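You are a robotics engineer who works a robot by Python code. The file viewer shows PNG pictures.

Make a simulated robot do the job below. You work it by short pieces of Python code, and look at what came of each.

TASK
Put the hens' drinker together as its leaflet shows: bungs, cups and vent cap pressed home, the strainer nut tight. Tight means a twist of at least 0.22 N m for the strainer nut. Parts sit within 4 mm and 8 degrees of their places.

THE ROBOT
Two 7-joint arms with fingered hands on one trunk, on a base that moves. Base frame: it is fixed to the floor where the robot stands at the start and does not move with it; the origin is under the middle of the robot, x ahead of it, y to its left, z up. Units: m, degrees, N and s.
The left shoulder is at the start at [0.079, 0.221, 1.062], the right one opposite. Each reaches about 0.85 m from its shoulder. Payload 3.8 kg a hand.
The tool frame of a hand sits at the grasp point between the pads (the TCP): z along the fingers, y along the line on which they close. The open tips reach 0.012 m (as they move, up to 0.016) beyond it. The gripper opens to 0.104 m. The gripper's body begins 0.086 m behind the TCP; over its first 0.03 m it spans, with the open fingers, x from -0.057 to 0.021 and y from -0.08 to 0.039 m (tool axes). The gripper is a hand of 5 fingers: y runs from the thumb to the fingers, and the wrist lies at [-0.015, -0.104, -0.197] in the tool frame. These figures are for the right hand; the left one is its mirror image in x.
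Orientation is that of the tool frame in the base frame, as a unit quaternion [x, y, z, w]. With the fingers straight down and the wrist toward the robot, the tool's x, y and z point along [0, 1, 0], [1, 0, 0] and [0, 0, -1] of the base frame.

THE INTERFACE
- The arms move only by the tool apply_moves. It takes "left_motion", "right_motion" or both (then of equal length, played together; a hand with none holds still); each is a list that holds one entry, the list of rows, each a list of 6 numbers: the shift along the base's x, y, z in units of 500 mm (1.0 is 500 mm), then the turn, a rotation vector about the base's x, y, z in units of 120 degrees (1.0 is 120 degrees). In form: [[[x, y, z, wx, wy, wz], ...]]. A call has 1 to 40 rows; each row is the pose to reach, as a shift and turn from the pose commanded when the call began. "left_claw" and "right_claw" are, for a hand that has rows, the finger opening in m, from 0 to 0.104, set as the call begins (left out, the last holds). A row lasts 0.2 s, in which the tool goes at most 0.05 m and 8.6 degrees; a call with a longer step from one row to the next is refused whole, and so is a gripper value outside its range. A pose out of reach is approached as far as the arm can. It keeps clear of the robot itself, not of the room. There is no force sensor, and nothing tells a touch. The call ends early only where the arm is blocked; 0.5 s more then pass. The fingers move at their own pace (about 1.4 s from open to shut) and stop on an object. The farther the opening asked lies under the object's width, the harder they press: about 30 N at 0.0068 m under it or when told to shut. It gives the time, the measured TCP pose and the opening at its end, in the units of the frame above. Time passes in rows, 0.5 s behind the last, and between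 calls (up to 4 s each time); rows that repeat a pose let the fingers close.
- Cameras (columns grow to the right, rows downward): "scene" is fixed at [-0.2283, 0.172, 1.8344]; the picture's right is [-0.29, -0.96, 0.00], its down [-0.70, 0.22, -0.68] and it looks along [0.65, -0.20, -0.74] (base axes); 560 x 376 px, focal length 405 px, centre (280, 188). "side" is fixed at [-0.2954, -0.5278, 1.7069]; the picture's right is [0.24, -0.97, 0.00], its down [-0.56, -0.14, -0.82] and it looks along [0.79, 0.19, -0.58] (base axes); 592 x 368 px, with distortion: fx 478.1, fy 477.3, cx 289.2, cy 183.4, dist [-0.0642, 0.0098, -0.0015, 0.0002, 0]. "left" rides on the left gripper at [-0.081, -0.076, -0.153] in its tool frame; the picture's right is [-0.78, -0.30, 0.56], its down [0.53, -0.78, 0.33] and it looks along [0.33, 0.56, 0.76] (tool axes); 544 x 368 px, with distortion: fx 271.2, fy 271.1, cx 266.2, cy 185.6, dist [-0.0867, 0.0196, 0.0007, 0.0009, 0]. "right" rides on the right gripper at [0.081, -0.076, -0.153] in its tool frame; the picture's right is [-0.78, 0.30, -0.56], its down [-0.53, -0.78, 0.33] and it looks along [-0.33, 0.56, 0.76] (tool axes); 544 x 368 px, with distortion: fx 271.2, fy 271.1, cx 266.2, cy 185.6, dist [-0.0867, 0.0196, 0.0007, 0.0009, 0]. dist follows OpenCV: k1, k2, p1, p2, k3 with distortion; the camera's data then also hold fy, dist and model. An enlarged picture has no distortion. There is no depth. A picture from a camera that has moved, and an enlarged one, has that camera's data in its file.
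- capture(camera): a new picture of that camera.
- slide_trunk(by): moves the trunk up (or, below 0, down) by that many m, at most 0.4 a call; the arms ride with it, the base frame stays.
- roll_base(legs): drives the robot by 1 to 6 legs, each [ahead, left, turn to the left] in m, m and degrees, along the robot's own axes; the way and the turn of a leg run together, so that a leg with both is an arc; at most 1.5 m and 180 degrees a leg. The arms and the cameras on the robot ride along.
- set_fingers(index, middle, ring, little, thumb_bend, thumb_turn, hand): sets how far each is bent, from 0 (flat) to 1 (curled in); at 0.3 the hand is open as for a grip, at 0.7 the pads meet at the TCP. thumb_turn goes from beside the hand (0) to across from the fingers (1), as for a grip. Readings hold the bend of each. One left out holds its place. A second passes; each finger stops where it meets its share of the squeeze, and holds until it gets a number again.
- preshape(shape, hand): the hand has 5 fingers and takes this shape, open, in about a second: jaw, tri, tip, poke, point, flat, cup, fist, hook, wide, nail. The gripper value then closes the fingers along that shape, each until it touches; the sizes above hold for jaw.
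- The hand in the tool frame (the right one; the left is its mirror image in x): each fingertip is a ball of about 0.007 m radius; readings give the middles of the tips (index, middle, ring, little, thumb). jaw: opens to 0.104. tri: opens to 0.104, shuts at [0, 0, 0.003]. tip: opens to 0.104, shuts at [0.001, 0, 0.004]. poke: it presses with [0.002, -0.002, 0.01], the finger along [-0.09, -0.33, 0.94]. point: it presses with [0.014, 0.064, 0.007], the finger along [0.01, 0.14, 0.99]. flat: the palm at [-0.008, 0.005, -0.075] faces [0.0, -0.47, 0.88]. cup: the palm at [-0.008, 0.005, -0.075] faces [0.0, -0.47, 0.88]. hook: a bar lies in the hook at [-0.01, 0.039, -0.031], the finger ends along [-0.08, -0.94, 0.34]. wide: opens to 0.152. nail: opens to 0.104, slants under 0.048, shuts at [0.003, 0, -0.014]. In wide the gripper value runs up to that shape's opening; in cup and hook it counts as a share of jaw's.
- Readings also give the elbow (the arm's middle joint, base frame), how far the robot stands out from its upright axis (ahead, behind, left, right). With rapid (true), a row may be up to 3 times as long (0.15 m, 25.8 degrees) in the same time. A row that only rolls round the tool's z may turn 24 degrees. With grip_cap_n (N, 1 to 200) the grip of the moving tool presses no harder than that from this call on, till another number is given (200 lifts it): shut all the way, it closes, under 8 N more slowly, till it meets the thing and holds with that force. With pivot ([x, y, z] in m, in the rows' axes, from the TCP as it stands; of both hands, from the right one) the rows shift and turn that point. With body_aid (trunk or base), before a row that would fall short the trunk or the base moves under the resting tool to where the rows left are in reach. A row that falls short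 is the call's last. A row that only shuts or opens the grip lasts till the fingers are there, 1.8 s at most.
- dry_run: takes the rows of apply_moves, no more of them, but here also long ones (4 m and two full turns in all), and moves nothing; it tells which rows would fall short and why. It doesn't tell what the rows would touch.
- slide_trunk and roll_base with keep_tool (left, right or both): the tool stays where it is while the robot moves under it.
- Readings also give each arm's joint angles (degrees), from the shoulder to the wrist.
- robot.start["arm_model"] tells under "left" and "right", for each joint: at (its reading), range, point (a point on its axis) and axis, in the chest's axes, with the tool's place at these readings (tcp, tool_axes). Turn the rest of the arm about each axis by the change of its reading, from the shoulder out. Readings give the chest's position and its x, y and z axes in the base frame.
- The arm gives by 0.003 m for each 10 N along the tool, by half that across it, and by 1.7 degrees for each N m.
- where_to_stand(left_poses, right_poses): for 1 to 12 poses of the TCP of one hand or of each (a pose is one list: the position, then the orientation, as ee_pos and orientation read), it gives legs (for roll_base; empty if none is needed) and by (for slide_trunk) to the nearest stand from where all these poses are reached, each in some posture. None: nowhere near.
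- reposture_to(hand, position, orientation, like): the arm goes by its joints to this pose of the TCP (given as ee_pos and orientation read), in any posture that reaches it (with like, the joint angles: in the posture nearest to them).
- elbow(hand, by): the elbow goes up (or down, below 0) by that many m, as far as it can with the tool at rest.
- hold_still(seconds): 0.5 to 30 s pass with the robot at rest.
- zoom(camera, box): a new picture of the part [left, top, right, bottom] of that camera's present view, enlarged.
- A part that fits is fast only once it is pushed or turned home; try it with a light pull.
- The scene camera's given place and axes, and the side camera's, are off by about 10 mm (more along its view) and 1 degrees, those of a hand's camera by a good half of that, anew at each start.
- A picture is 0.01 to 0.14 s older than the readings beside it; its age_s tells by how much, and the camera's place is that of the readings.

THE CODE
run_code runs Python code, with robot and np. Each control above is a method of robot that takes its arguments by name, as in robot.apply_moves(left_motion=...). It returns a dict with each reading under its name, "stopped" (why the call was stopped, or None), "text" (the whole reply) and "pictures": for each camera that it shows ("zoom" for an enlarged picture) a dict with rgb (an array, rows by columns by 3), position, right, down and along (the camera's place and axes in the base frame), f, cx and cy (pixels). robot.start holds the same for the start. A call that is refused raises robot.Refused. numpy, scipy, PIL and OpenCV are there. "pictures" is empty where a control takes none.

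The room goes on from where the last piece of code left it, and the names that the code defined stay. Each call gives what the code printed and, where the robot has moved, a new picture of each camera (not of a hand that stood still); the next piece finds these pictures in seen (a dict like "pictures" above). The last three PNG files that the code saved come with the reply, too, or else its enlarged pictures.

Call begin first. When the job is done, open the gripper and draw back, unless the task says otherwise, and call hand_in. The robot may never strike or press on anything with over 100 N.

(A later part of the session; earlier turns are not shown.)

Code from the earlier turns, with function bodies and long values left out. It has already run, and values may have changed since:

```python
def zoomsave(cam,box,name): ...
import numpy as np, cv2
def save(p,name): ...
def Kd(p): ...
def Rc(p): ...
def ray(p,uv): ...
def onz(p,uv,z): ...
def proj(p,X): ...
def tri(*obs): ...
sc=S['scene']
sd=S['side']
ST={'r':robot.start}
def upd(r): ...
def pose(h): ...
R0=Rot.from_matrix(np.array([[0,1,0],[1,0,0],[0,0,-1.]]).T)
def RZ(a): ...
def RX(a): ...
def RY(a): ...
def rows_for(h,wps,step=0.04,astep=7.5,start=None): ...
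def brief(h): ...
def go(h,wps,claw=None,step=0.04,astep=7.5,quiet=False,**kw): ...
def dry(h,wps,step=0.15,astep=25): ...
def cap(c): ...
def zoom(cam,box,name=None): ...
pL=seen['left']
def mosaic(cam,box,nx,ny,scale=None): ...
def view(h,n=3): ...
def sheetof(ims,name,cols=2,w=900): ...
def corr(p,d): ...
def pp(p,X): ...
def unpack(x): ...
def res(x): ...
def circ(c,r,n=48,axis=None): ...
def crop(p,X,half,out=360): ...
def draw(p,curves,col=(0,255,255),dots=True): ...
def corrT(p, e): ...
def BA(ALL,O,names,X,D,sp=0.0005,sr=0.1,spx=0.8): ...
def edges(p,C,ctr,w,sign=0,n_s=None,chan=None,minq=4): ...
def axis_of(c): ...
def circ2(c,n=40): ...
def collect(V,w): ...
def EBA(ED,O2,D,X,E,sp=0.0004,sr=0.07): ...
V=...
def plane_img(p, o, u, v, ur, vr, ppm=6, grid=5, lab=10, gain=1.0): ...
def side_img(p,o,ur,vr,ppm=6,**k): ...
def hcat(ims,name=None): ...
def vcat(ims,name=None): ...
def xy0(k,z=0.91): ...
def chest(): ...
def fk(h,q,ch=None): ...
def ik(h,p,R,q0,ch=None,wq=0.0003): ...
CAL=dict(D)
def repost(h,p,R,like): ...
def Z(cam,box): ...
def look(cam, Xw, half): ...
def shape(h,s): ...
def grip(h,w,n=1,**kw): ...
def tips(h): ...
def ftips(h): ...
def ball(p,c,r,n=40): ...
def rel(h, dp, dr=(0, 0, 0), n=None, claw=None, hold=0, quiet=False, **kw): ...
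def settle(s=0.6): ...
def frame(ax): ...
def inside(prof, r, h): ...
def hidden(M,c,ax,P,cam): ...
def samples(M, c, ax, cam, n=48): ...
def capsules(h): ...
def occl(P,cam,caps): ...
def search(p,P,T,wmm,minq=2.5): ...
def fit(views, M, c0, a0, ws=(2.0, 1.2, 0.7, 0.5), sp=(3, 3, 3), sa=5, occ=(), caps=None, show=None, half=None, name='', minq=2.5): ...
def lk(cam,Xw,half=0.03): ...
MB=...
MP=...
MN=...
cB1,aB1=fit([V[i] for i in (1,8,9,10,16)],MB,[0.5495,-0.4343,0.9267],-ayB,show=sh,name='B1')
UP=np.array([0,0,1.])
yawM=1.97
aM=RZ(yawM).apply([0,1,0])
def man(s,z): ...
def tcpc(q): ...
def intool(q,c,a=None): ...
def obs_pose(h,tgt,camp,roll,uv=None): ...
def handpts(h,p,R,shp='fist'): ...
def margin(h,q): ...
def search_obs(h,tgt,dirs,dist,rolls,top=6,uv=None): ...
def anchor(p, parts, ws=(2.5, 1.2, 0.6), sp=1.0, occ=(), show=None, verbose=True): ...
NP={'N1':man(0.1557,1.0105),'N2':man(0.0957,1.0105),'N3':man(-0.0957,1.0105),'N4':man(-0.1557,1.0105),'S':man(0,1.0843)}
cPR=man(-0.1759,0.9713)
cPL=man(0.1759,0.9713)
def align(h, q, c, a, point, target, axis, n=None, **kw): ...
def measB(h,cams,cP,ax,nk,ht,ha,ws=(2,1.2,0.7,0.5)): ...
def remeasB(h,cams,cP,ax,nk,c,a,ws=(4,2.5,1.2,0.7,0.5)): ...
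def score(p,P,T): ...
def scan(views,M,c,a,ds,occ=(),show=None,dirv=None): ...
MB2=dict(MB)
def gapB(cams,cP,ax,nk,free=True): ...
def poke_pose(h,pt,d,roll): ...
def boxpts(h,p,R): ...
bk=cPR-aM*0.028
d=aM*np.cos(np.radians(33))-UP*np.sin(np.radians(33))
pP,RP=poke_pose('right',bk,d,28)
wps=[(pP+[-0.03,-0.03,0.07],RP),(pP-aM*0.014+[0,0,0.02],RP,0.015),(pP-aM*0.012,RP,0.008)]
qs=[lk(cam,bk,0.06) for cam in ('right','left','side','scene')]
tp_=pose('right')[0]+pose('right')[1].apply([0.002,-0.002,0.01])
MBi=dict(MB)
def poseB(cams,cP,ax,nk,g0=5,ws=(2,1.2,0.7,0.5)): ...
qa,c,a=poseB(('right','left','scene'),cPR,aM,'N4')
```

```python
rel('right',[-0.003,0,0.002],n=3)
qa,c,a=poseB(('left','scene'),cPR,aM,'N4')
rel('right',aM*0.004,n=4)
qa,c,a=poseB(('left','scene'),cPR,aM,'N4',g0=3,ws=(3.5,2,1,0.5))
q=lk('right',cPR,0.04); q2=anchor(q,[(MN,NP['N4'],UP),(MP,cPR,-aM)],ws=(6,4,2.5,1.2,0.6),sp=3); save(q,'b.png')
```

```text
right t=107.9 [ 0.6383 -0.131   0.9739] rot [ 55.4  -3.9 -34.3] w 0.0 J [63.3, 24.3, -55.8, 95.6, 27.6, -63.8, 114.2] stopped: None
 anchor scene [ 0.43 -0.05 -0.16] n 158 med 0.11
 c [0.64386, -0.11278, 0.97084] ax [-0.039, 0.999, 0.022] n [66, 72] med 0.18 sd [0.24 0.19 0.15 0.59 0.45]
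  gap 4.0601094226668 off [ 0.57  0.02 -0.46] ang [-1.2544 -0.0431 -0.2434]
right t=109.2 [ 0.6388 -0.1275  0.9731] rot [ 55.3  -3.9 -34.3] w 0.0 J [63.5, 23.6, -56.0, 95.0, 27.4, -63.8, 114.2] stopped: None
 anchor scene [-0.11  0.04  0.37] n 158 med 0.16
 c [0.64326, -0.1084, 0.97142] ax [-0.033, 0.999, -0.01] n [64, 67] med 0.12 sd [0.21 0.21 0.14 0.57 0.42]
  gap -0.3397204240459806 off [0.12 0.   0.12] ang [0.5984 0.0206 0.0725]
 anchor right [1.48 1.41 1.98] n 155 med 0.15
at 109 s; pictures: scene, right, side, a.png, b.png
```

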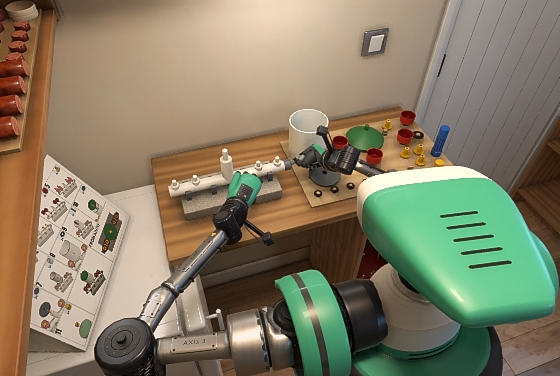

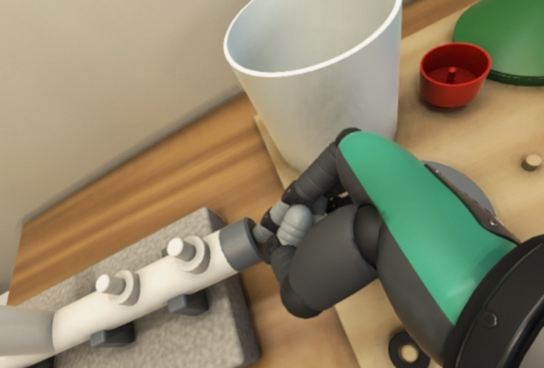

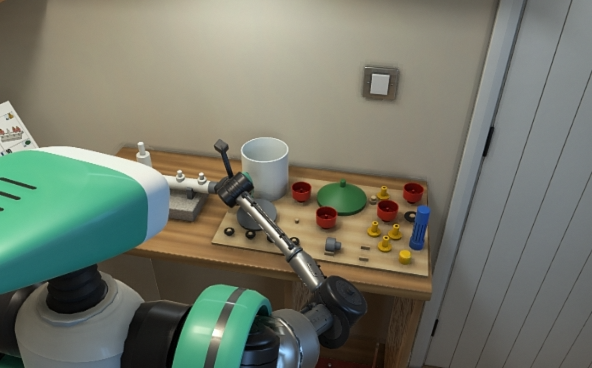

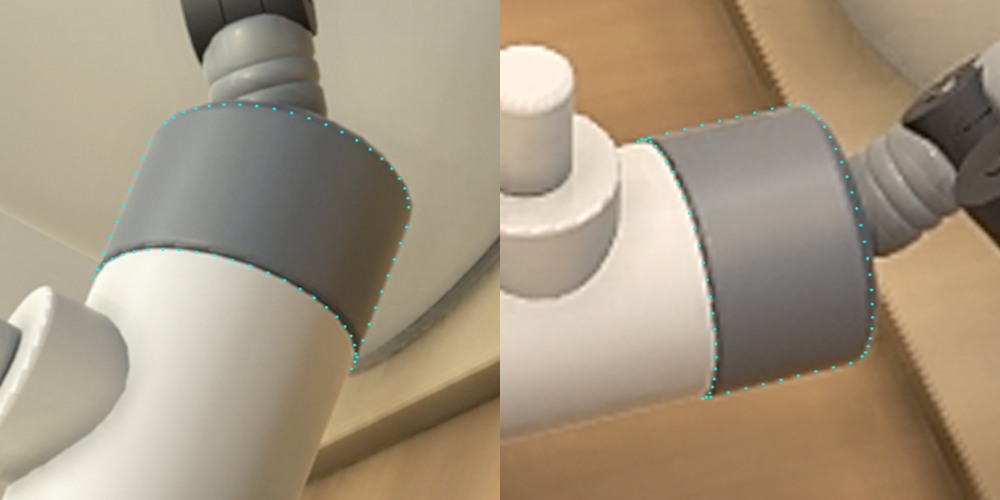

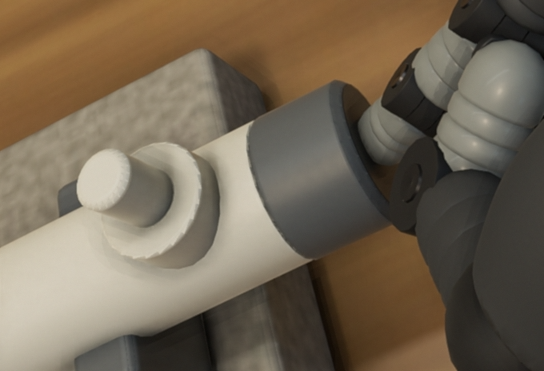

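```python
rel('right',aM*0.002,n=2,hold=1)
rel('right',-aM*0.02,n=4)
qa,c,a=poseB(('left','scene','side'),cPR,aM,'N4',g0=0)
go('right',[(pP+[-0.04,-0.04,0.07],RP,0.02),([0.50,-0.30,1.12],RZ(15)*R0)])
pLc=corr(pL,CAL['left']); scc=corr(sc,CAL['scene']); sdc=corr(sd,CAL['side'])
TR=tri((pLc,(265,115)),(scc,(47,154.5)))[0];BR=tri((pLc,(420,70)),(scc,(130,215)))[0];BL=tri((pLc,(447,278)),(scc,(87,350)))[0];print(TR,BR,BL,BL+TR-BR)
o,v=ray(pLc,(78,48));o1,a_=ray(scc,(52,0));_,b_=ray(scc,(28,376));n=np.cross(a_,b_);print('shelf',o+v*((o1-o)@n)/(v@n))
o,v=ray(pLc,(222,366));print('shelf',o+v*((o1-o)@n)/(v@n))
s=1579/900
print('right shelf foot',onz(V[7],((1650-900)*s,(775-608)*s),0),onz(V[7],((1795-900)*s,(795-608)*s),0),onz(scc,(525,172),0))
print('table corners',[onz(scc,u,0.904).round(3) for u in [(167,263),(467,181),(152,158),(401,105)]])
print('fridge',onz(V[4],(760*s,572*s),0.7),onz(scc,(173,266),0.84),onz(scc,(187,376),0.84),onz(scc,(219,311),0.75))
```

```text
right t=109.9 [ 0.6385 -0.1262  0.9743] rot [ 55.3  -3.9 -34.3] w 0.0 J [63.5, 23.5, -56.0, 95.1, 27.2, -64.1, 114.3] stopped: None
right t=111.2 [ 0.6377 -0.1389  0.9735] rot [ 55.6  -3.8 -33.7] w 0.0 J [62.6, 25.7, -54.9, 96.5, 28.8, -63.2, 112.9] stopped: None
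 anchor scene [-0.1   0.03  0.36] n 158 med 0.16
 anchor side [-0.12 -0.11  0.25] n 168 med 0.16
 c [0.64349, -0.10781, 0.97116] ax [-0.105, 0.993, 0.06] n [38, 41, 47] med 0.14 sd [0.17 0.15 0.12 0.69 0.6 ]
  gap -0.9174342223775677 off [ 0.37  0.01 -0.14] ang [-3.4136 -0.1174 -4.0524]
right t=114.7 [ 0.5    -0.3019  1.1212] rot [ 0.1 -0.1 15.4] w 0.0 J [90.0, 47.4, -51.1, 113.1, 70.5, -96.3, 41.5] stopped: None
[0.7115 0.537  1.1186] [0.6722 0.391  0.8627] [0.2726 0.5114 0.8592] [0.3119 0.6574 1.1151]
shelf [0.8771 0.4279 1.4126]
shelf [0.3074 0.4377 1.3245]
right shelf foot [ 0.6593 -1.6788  0.    ] [ 0.2388 -1.7606  0.    ] [ 1.1103 -1.9012  0.    ]
table corners [array([0.434, 0.295, 0.904]), array([ 0.471, -0.67 ,  0.904]), array([0.873, 0.299, 0.904]), array([ 0.909, -0.667,  0.904])]
fridge [0.258  0.2055 0.7   ] [0.4646 0.2872 0.84  ] [0.1502 0.2905 0.84  ] [0.3372 0.1874 0.75  ]
at 115 s; pictures: scene, right, side, a.png
```

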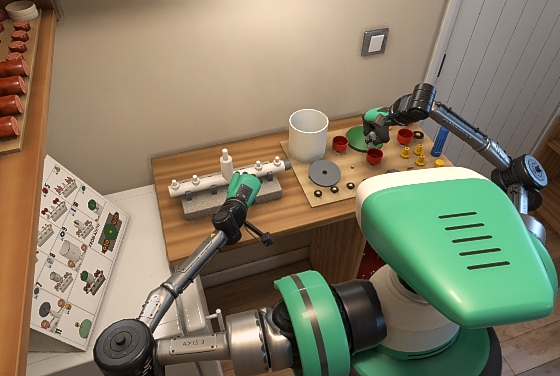

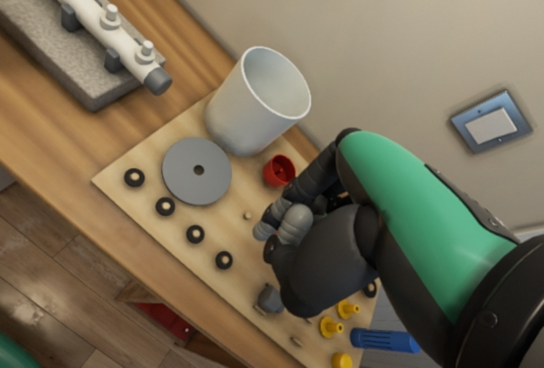

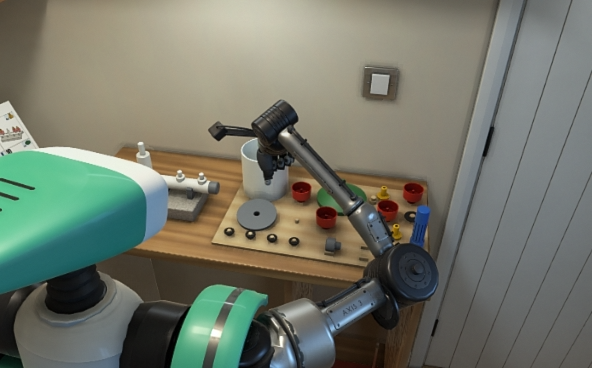

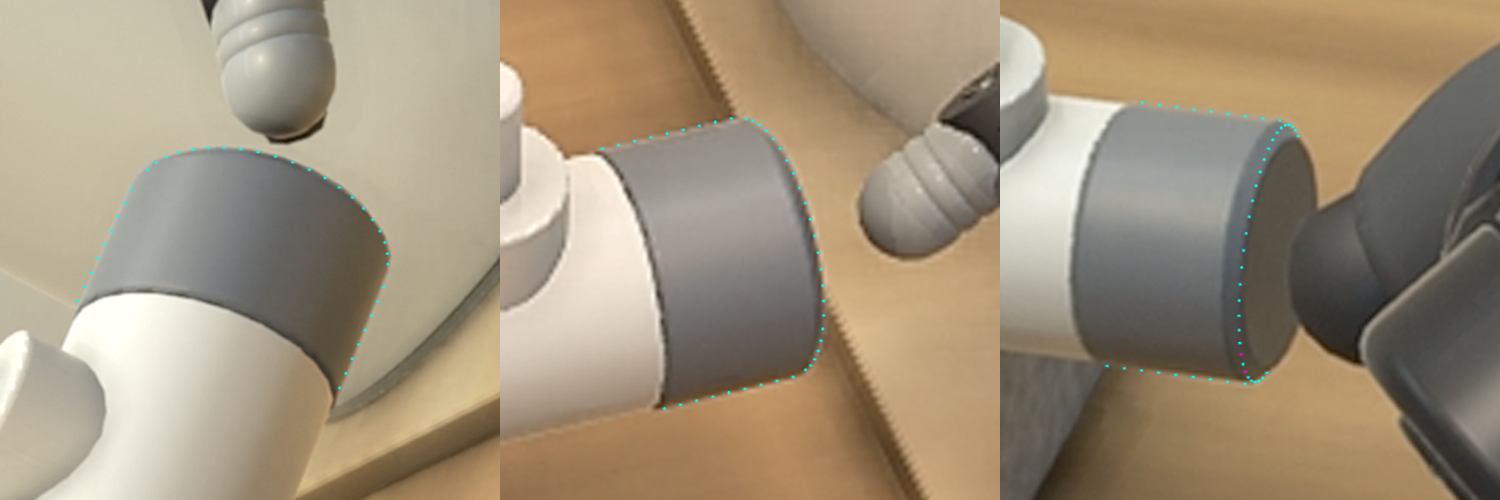

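```python
def base(): 
    b=ST['r']['robot x, y, heading']; return np.array(b,float)
def drive(x,y,hd=0.0,**kw):
    b=base(); d=RZ(-b[2]).apply([x-b[0],y-b[1],0])
    r=upd(robot.roll_base(legs=[[float(d[0]),float(d[1]),float(hd-b[2])]],**kw)); print('base',r['robot x, y, heading'],r['stopped'],'L',r['left_ee_pos'],'R',r['right_ee_pos']); return r
go('right',[([0.42,-0.52,1.15],RZ(20)*R0)])
go('left',[([0.49,0.04,1.12],None),([0.48,-0.05,1.15],R0)])
shape('left','tri'); shape('right','tri')
drive(0.05,-0.38)
Rg=RZ(1.0)*R0
print(robot.dry_run(left_motion=[rows_for('left',[([cB1[0],cB1[1],1.1],Rg),([cB1[0],cB1[1],0.93],Rg)])])['text'])
```

```text
right t=116.4 [ 0.4201 -0.5167  1.1532] rot [ 0.2  0.2 19.8] w 0.0 J [76.5, 89.8, -32.7, 114.2, 101.0, -85.9, 8.1] stopped: None
left t=119.2 [ 0.4799 -0.0521  1.1503] rot [ 0.1 -0.1  0. ] w 0.096 J [110.5, 44.6, -68.8, 113.2, 75.3, -99.8, 64.0] stopped: None
base [0.0465, -0.3719, -0.3] None L [0.5283, -0.2627, 1.147] R [0.4673, -0.7296, 1.1519]
every row is in reach
left fingertips at the last pose, as now bent (base frame): [[0.608, -0.442, 0.928], [0.607, -0.425, 0.927], [0.541, -0.41, 0.986], [0.539, -0.399, 0.993], [0.49, -0.435, 0.93]]
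at 124 s; pictures: scene, right, left, side
```

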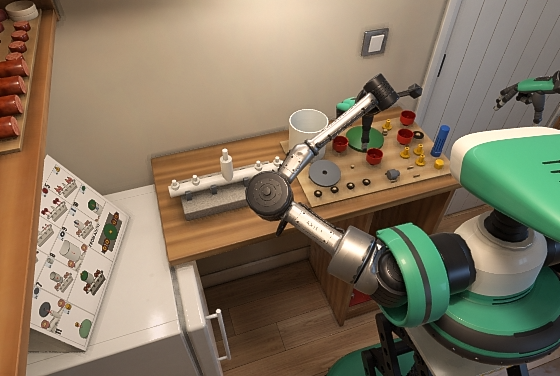

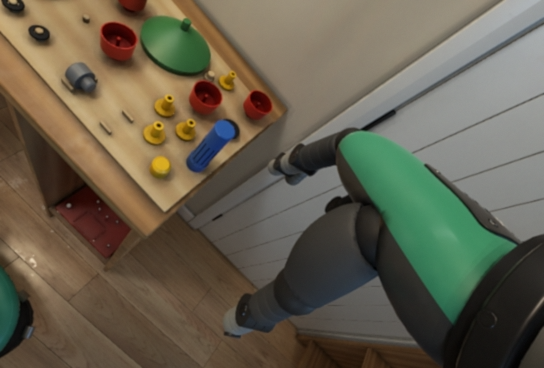

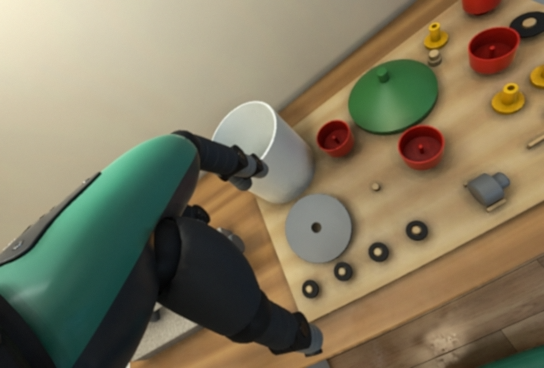

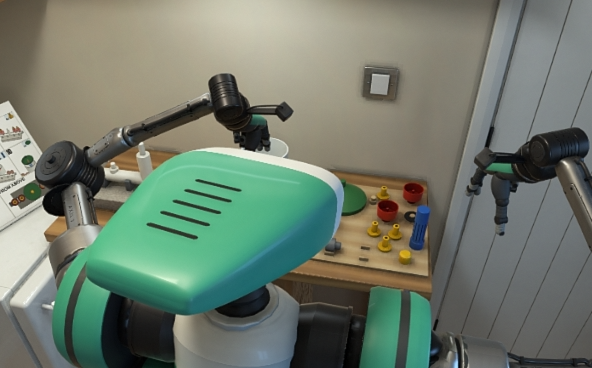

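```python
go('left',[([cB1[0],cB1[1],1.08],Rg),([cB1[0],cB1[1],0.965],Rg,0.025)],claw=0.048)
def center(h,M,c0,a0,want,dz=None,n=None,sp=(2,2,0.3),sa=1.0,show=None,move=True):
    # want: where the part's origin shall be in the tool frame
    q=lk(h,c0,M['half']*1.2); c,a=fit([q],M,c0,a0,ws=(3.5,2,1,0.5),sp=sp,sa=sa,show=show); pc,Rt=tcpc(q)
    d=c-Rt.apply(want)-pc; print('  in tool',intool(q,c)*1000,'need',d*1000)
    if dz is not None: d[2]=dz
    if move: rel(h,d,n=n or max(2,int(np.linalg.norm(d)/0.006)))
    return d
sh=[]
d=center('left',MB,cB1,aB1,[0.0005,0,0.004],dz=-0.015,show=sh)
d=center('left',MB,cB1,aB1,[0.0005,0,0.004],show=sh)
d=center('left',MB,cB1,aB1,[0.0005,0,0.004],show=sh,move=False)
sh.append(lk('left',cB1,0.05)); sheetof(sh,'a.png',4,440)
```

```text
left t=128.5 [ 0.5477 -0.4349  0.9662] rot [ 0.2 -0.1  0.7] w 0.0484 J [98.5, 16.9, -88.2, 101.9, 54.0, -89.2, 85.5] stopped: None
 c [0.54952, -0.43291, 0.92544] ax [0.021, -1.0, -0.005] n [143] med 0.17 sd [0.13 0.11 0.28 0.34 0.42]
  in tool [ 1.6195  1.1838 41.3664] need [  1.1356   1.2348 -37.3643]
left t=130.4 [ 0.5479 -0.433   0.9518] rot [ 0.2 -0.1  0.7] w 0.0484 J [97.1, 17.2, -89.2, 102.0, 52.5, -88.3, 86.0] stopped: None
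 c [0.5482, -0.43274, 0.92539] ax [0.013, -1.0, 0.008] n [139] med 0.17 sd [0.14 0.11 0.28 0.38 0.44]
  in tool [ 0.1412  0.1563 26.7845] need [  0.1462  -0.2287 -22.7863]
left t=132.4 [ 0.5497 -0.4334  0.9294] rot [0.2 0.1 0.8] w 0.0484 J [95.0, 17.0, -90.8, 101.6, 50.0, -86.7, 86.9] stopped: None
 c [0.54872, -0.43325, 0.92545] ax [0.014, -1.0, 0.008] n [149] med 0.18 sd [0.16 0.13 0.28 0.37 0.41]
  in tool [ 0.9852 -0.3642  3.8356] need [-0.3713  0.4788  0.1671]
at 134 s; pictures: scene, left, side, a.png
```

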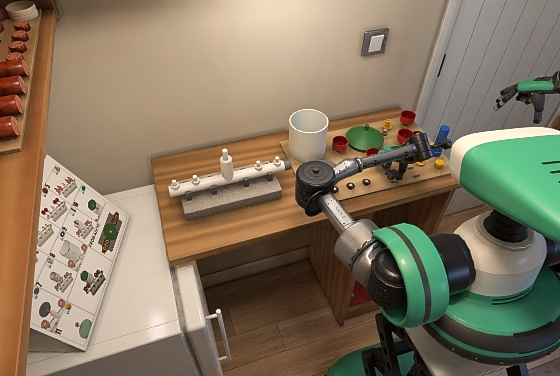

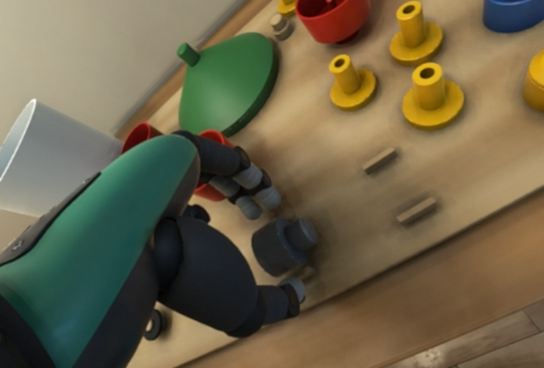

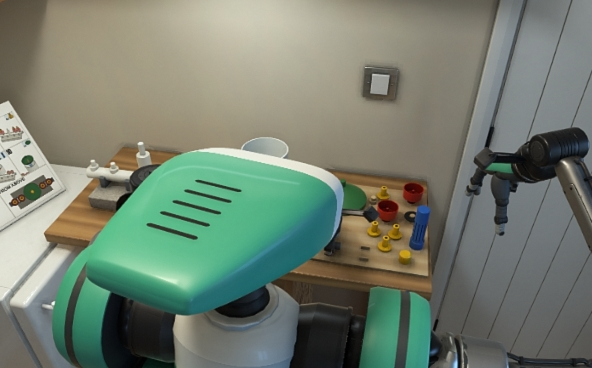

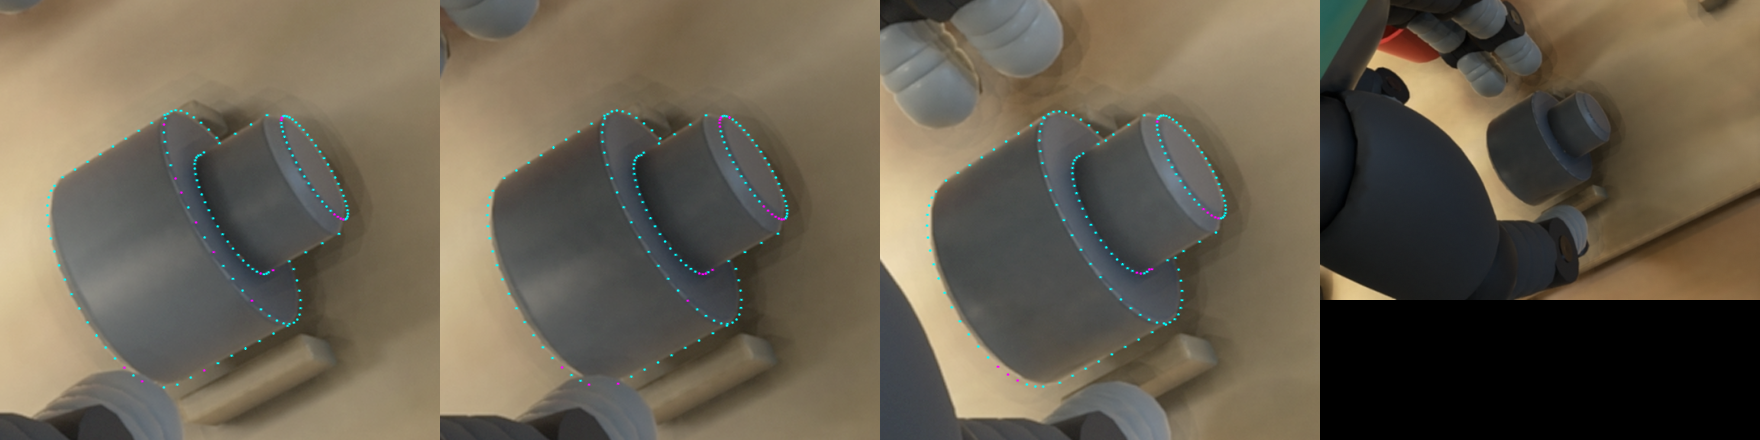

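```python
def held(h,M,ht,ha,cams=None,sp=(2,2,2),sa=5,show=None,ws=(2.5,1.5,0.8,0.5)):
    p,R=pose(h); qs=[lk(c_,p+R.apply(ht),M['half']*1.2) for c_ in (cams or [h])]; pc,Rt=tcpc(qs[0])
    c,a=fit(qs,M,pc+Rt.apply(ht),Rt.apply(ha),sp=sp,sa=sa,show=show,ws=ws,minq=1.5); ht,ha=intool(qs[0],c,a); print('  in tool mm',np.round(ht*1000,2),ha); return ht,ha
grip('left',0.0,grip_cap_n=9); tips('left'); sh=[]
ht,ha=held('left',MB,[0.001,0.001,0.004],[-1,0,0],show=sh)
rel('left',[0,0,0.03],n=5); rel('left',[0,0,0.06],n=3); tips('left')
ht,ha=held('left',MB,ht,ha,show=sh)
sheetof(sh,'a.png',2,500)
```

```text
tri 0.0288 [0.59, 0.59, 0.98, 0.99, 0.58, 1.0] [[-0.0085, 0.0217, 0.004], [0.0093, 0.0207, 0.0035], [0.0254, -0.0064, -0.0594], [0.036, -0.0074, -0.066], [0.0007, -0.022, 0.0026]]
 c [0.55162, -0.4334, 0.92413] ax [-0.013, -1.0, 0.007] n [139] med 0.12 sd [0.28 0.19 0.48 0.46 0.43]
  in tool mm [0.66 2.21 5.58] [-0.9995 -0.0278 -0.0128]
left t=140.2 [ 0.5512 -0.4331  0.9591] rot [0.3 0.  0.8] w 0.0287 J [97.7, 17.1, -88.7, 101.8, 53.2, -88.6, 85.6] stopped: None
left t=141.4 [ 0.549  -0.4344  1.0188] rot [0.4 0.1 0.6] w 0.0287 J [102.0, 16.6, -84.0, 100.7, 58.5, -92.5, 82.4] stopped: None
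tri 0.0287 [0.59, 0.6, 1.0, 1.0, 0.58, 1.0] [[-0.0094, 0.0199, 0.0041], [0.0087, 0.0221, 0.0039], [0.0247, -0.0044, -0.0663], [0.0372, -0.0068, -0.0699], [-0.0003, -0.0231, 0.0029]]
 c [0.55117, -0.43234, 1.011] ax [-0.019, -1.0, -0.013] n [126] med 0.11 sd [0.26 0.22 0.6  0.5  0.44]
  in tool mm [1.19 2.8  6.41] [-0.9994 -0.033   0.0071]
at 142 s; pictures: scene, left, side, a.png
```

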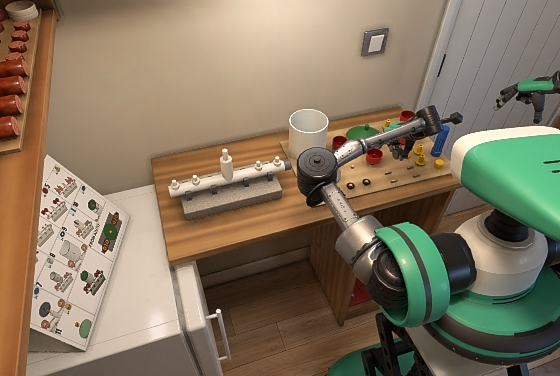

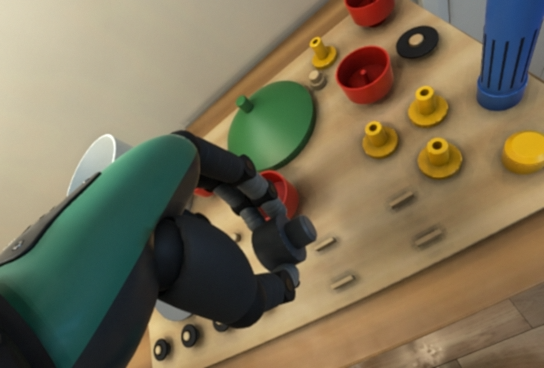

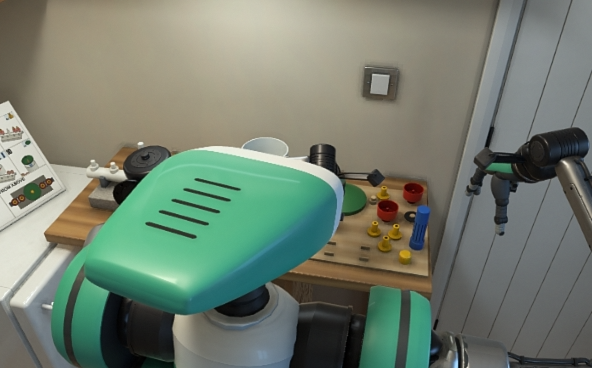

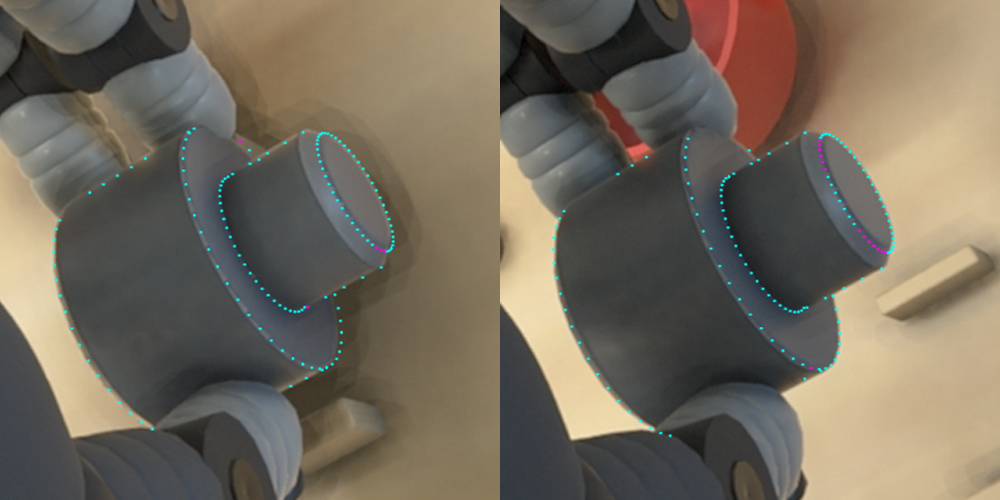

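```python
go('left',[([0.53,-0.43,1.15],None),([0.52,-0.15,1.15],RZ(3.8)*R0)])
drive(0.03,-0.14)
print(ST['r']['left_elbow'])
oo=search_obs('right',cPL,[(-25,15),(-35,15),(-45,15),(-25,25),(-35,25),(-45,25)],0.36,range(-90,31,30),top=10)
```

```text
left t=147.2 [ 0.5203 -0.1487  1.151 ] rot [-0.2 -0.1  3.8] w 0.0282 J [106.9, 63.6, -63.8, 117.5, 78.2, -97.8, 53.8] stopped: None
base [0.029, -0.1456, 0.4] None L [0.502, 0.0834, 1.1503] R [0.4506, -0.4995, 1.1505]
[0.2273, 0.3242, 1.1864]
0 m36 az-45 el15 roll-30 [0.5494 0.0676 0.9911] [ 66.  13. -71. 101.  10. -43.  53.] zmin 0.964 near 0.181 elbow [ 0.33 -0.4   1.  ] turn 47
1 m35 az-45 el15 roll0 [0.5258 0.0791 0.9591] [ 54.  12. -68. 102.   1. -42.  79.] zmin 0.909 near 0.181 elbow [ 0.3  -0.4   0.95] turn 48
2 m34 az-45 el15 roll-60 [0.5605 0.0716 1.0308] [ 78.  11. -75.  99.  18. -45.  28.] zmin 0.999 near 0.181 elbow [ 0.36 -0.39  1.06] turn 62
3 m34 az-45 el25 roll-30 [0.5539 0.072  1.0236] [ 82.  11. -75.  96.  31. -50.  51.] zmin 1.005 near 0.181 elbow [ 0.36 -0.39  1.08] turn 39
4 m34 az-45 el25 roll0 [0.5264 0.0797 0.9936] [ 70.  11. -72. 101.  21. -53.  79.] zmin 0.954 near 0.181 elbow [ 0.34 -0.39  1.02] turn 39
5 m30 az-35 el15 roll-30 [0.5183 0.0845 0.9911] [ 69.   7. -78. 104.  -2. -60.  69.] zmin 0.964 near 0.181 elbow [ 0.34 -0.37  1.01] turn 43
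6 m30 az-45 el25 roll-60 [0.5697 0.0808 1.0609] [ 93.   7. -79.  90.  40. -49.  23.] zmin 1.038 near 0.181 elbow [ 0.37 -0.37  1.13] turn 57
7 m29 az-35 el15 roll0 [0.497  0.1    0.9591] [ 55.   6. -75. 104. -14. -58.  94.] zmin 0.909 near 0.181 elbow [ 0.3  -0.37  0.95] turn 48
8 m29 az-45 el15 roll-90 [0.556  0.09   1.0676] [ 88.   6. -80.  97.  22. -49.   5.] zmin 1.038 near 0.181 elbow [ 0.37 -0.37  1.1 ] turn 84
9 m29 az-45 el15 roll30 [0.4958 0.1031 0.9434] [ 41.   6. -64. 102.  -8. -42. 103.] zmin 0.887 near 0.181 elbow [ 0.25 -0.37  0.91] turn 65
at 150 s; pictures: scene, right, left, side
```

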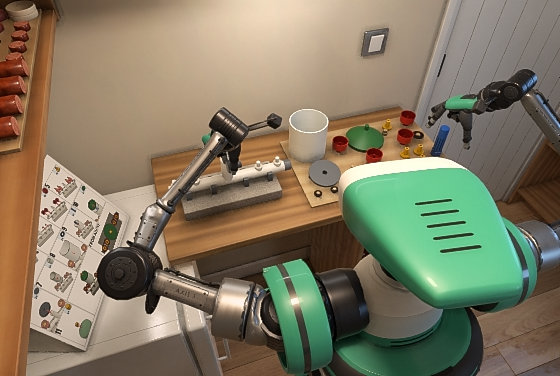

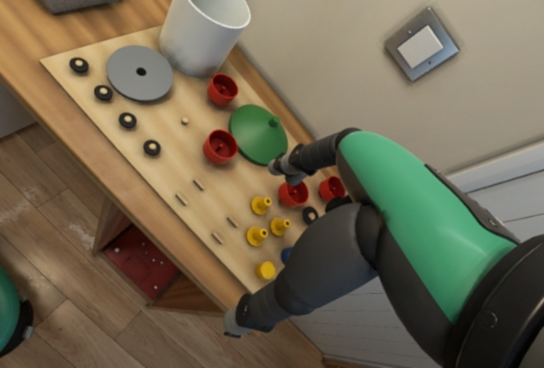

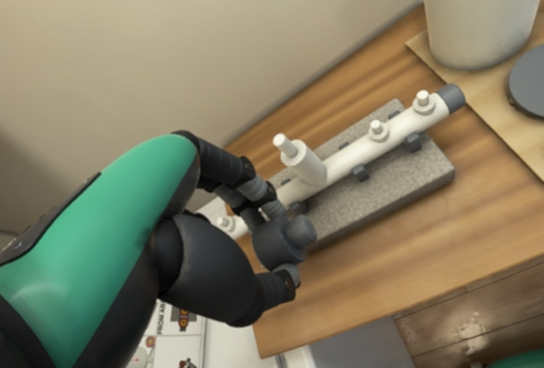

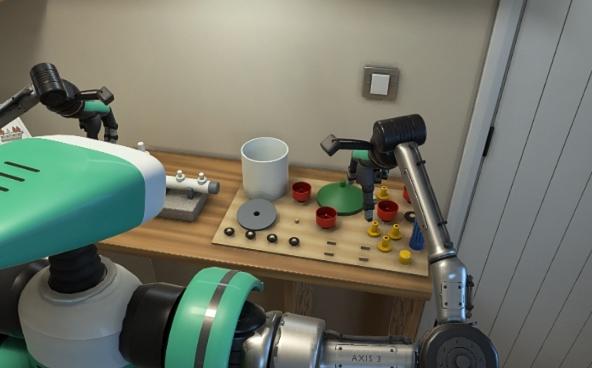

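```python
Rg=RZ(yawM+1.7)*R0
pT=cPL+aM*0.035-Rg.apply(ht)
r=go('left',[([0.58,0.28,1.10],Rg),(pT+[0,0.005,0.04],Rg,0.02),(pT,Rg,0.01)]); print(r['left_elbow'])
shape('right','fist')
oo=search_obs('right',cPL,[(-30,18)],0.36,[-55]); o=oo[0]
wps=[([0.47,-0.2,1.14],RZ(30)*RY(-20)*R0),(o[4]+[-0.02,-0.04,0.06],o[5]),(o[4],o[5],0.02)]
print(robot.dry_run(right_motion=[rows_for('right',wps)])['text'][:300])
r=go('right',wps); print(r['right_elbow'])
qs=[lk(cam,cPL+aM*0.015,0.04) for cam in ('left','right','side','scene')]
sheetof(qs,'a.png',2,800)
```

```text
left t=155.7 [0.6264 0.2889 0.9766] rot [0.2 0.2 3.5] w 0.0274 J [85.1, 71.4, -69.7, 86.1, 73.8, -62.6, 19.1] stopped: None
[0.2009, 0.3424, 1.1318]
0 m24 az-30 el18 roll-55 [0.5171 0.096  1.0334] [ 89.   1. -86. 100.  12. -70.  55.] zmin 1.005 near 0.181 elbow [ 0.37 -0.34  1.11] turn 47
every row is in reach
right fingertips at the last pose, as now bent (base frame): [[0.475, 0.089, 1.073], [0.486, 0.078, 1.074], [0.49, 0.064, 1.081], [0.495, 0.055, 1.087], [0.504, 0.124, 1.054]]
right t=161.8 [0.515  0.096  1.0323] rot [ -8.  -40.2  43.2] w 0.0 J [87.6, 0.2, -84.3, 100.3, 11.6, -70.7, 53.7] stopped: None
[0.3691, -0.3381, 1.0985]
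at 162 s; pictures: scene, right, left, side, a.png
```

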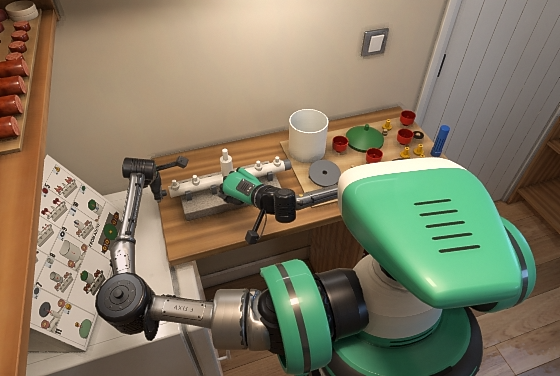

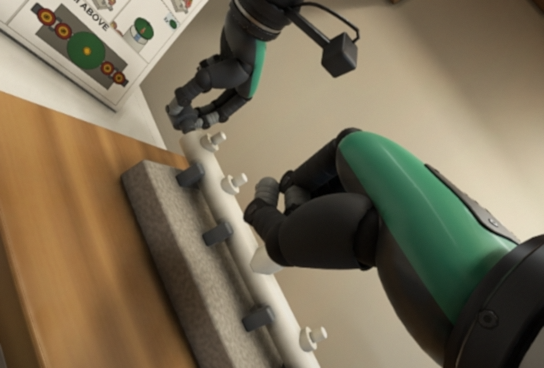

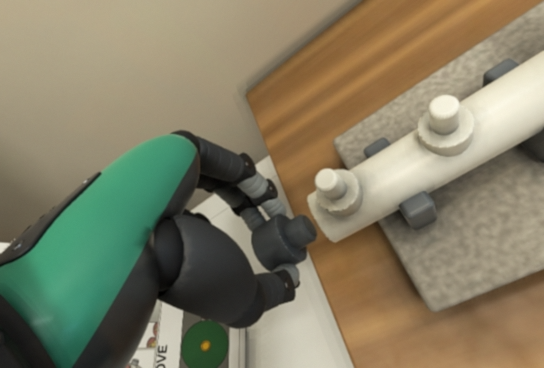

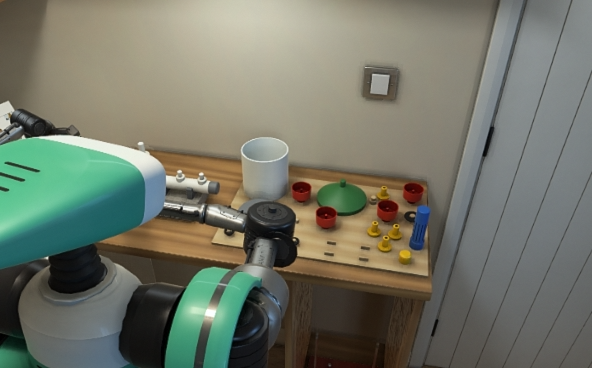

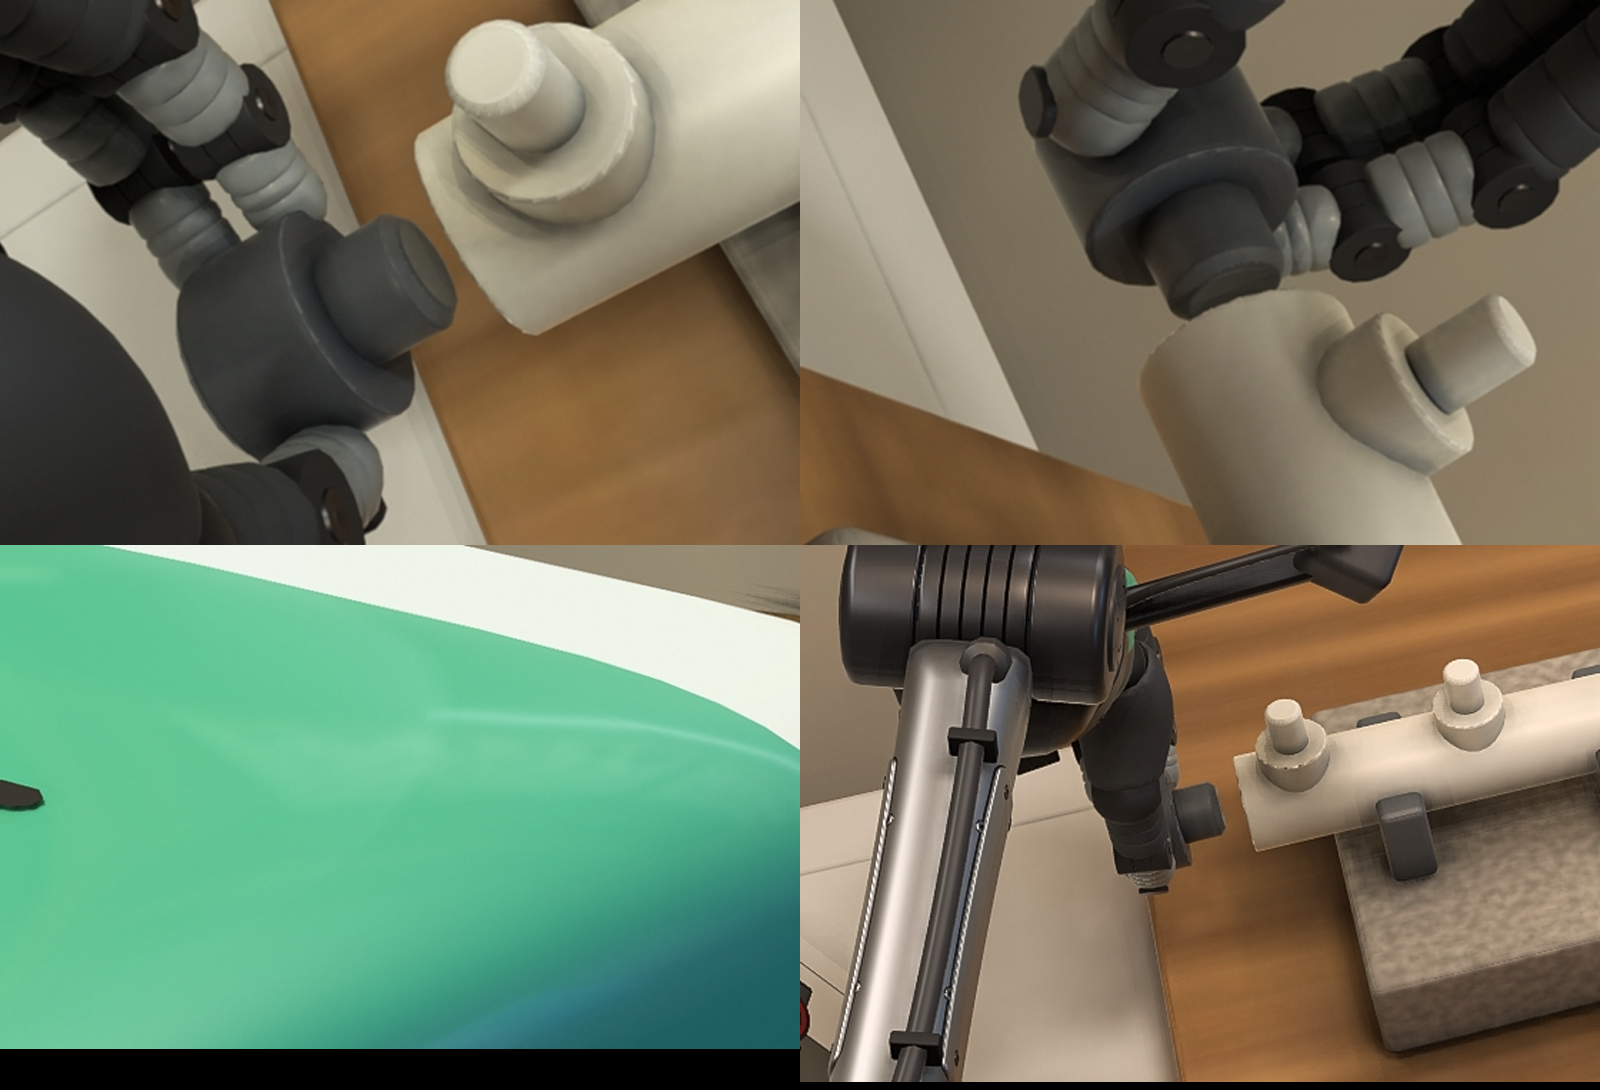

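```python
def measB(h,cams,cP,ax,nk,ht,ha,ws=(2,1.2,0.7,0.5)):
    sh=[];qs=[lk(cam,cP-ax*0.01,0.04) for cam in cams]
    qa=[anchor(k,[(MN,NP[nk],UP),(MP,cP,-ax)],ws=(4,2.5,1.2,0.6),sp=1.5) for k in qs]
    pc,Rt=tcpc(qa[0])
    c,a=fit(qa,MB,pc+Rt.apply(ht),Rt.apply(ha),ws=ws,occ=[(MP,cP,-ax)],show=sh,minq=1.5)
    ht,ha=intool(qa[0],c,a);print(' in tool',ht,ha,'tip-hole',(c+a*0.025-cP)*1000,'ang',np.degrees(np.cross(a,ax)))
    sheetof(sh,'a.png',len(sh),480); return qa,c,a,ht,ha
cams=('left','right','scene')
qa,c,a,ht,ha=measB('left',cams,cPL,-aM,'N1',ht,ha,ws=(3,2,1.2,0.7,0.5))
align('left',qa[0],c,a,c+a*0.025,cPL+aM*0.003,-aM)
qa,c,a,ht,ha=measB('left',cams,cPL,-aM,'N1',ht,ha)
```

```text
anchor left [ 1.26 -1.16  0.45] n 157 med 0.14
 anchor right [ 0.06 -1.56  0.22] n 141 med 0.11
 anchor scene [ 0.2  -0.16  0.07] n 159 med 0.16
 c [0.62751, 0.28658, 0.9744] ax [0.048, -0.999, -0.005] n [141, 119, 67] med 0.23 sd [0.14 0.07 0.11 0.36 0.27]
 in tool [-0.0001  0.0014  0.0031] [-0.9999 -0.016   0.0058] tip-hole [-1.9854  7.7673  2.9913] ang [-0.258  -0.0089 -0.7579]
  move mm [ 2.21 -4.72 -3.1 ] deg [-0.26 -0.01 -0.76]
left t=162.7 [0.6284 0.284  0.9741] rot [-0.2 -0.4  3.1] w 0.0292 J [86.4, 71.3, -71.6, 86.4, 74.2, -61.6, 19.5] stopped: None
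 anchor left [ 1.45 -2.02  0.56] n 156 med 0.13
 anchor right [ 0.19 -1.57  0.18] n 140 med 0.11
 anchor scene [ 0.23 -0.18  0.05] n 159 med 0.14
 c [0.63083, 0.28136, 0.97112] ax [-0.001, -1.0, 0.005] n [101, 91, 65] med 0.21 sd [0.15 0.09 0.11 0.49 0.31]
 in tool [-0.0006  0.0017  0.0029] [-0.9985 -0.0542 -0.0032] tip-hole [ 0.1246  2.5132 -0.0491] ang [0.2935 0.0101 2.0133]
at 163 s; pictures: scene, left, side, a.png
```

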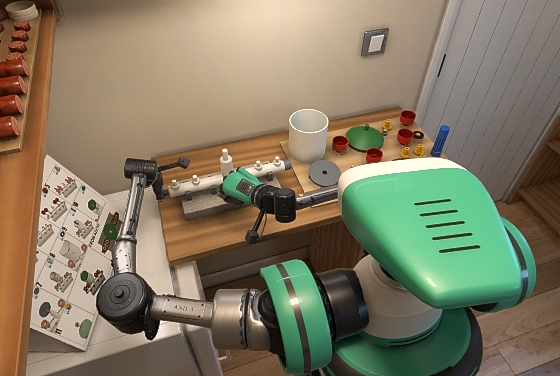

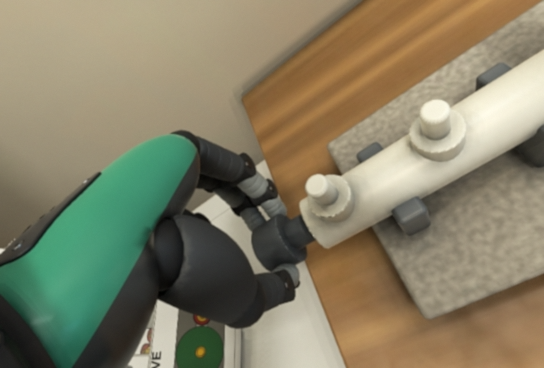

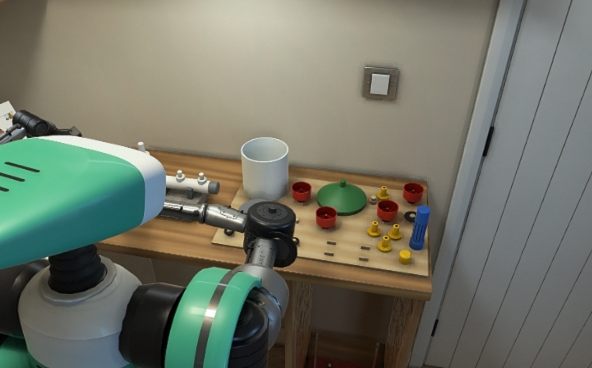

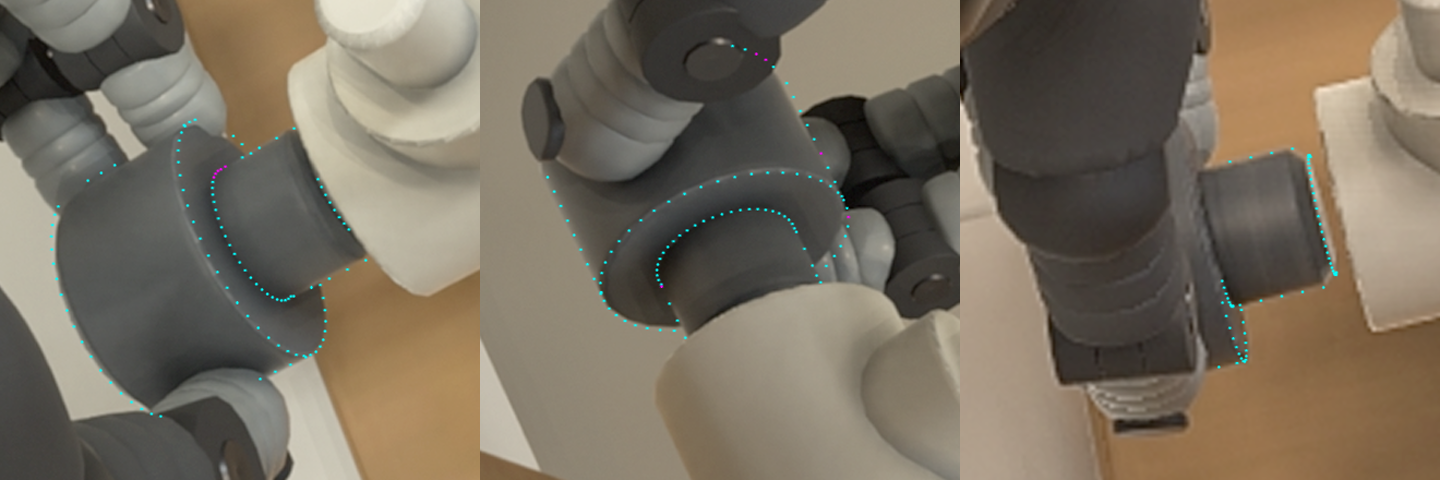

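```python
rel('left',-aM*0.013,dr=(0,0,1.0),n=8)
def poseB(cams,cP,ax,nk,g0=5,ws=(2,1.2,0.7,0.5)):
    sh=[];qs=[lk(cam,cP-ax*0.01,0.04) for cam in cams]
    qa=[anchor(k,[(MN,NP[nk],UP),(MP,cP,-ax)],ws=(5,3,1.5,0.6) if k['cam'] in ('left','right') else (1.5,0.6),verbose=(k['cam'] in('side','scene')),sp=2.0) for k in qs]
    c,a=fit(qa,MBi if g0>2.5 else MB2,cP-ax*(0.011+g0/1000),ax,ws=ws,occ=[(MP,cP,-ax)],show=sh,minq=1.5)
    print('  gap',((cP-c)@ax-0.011)*1000,'off',np.round(1000*((c-cP)-((c-cP)@ax)*ax),2),'ang',np.degrees(np.cross(a,ax)))
    sheetof(sh,'a.png',len(sh),480); return qa,c,a
qa,c,a=poseB(cams,cPL,-aM,'N1',g0=5); tips('left')
```

```text
left t=164.6 [0.6296 0.2725 0.9749] rot [-0.2 -0.3  3.6] w 0.0292 J [86.4, 70.7, -71.6, 88.0, 72.5, -62.3, 22.5] stopped: None
 anchor scene [ 0.33 -0.19 -0.01] n 159 med 0.16
 c [0.63086, 0.2716, 0.97166] ax [0.069, -0.997, -0.038] n [49, 42, 11] med 0.13 sd [0.24 0.14 0.15 0.62 0.45]
  gap 6.737850105114181 off [0.78 0.03 0.36] ang [-2.1848 -0.0751 -1.9786]
tri 0.0292 [0.6, 0.6, 1.0, 1.0, 0.58, 1.0] [[-0.009, 0.0198, 0.0044], [0.0088, 0.0196, 0.0027], [0.0247, -0.0044, -0.0663], [0.0372, -0.0068, -0.0699], [0.001, -0.023, 0.0025]]
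at 165 s; pictures: scene, left, side, a.png
```

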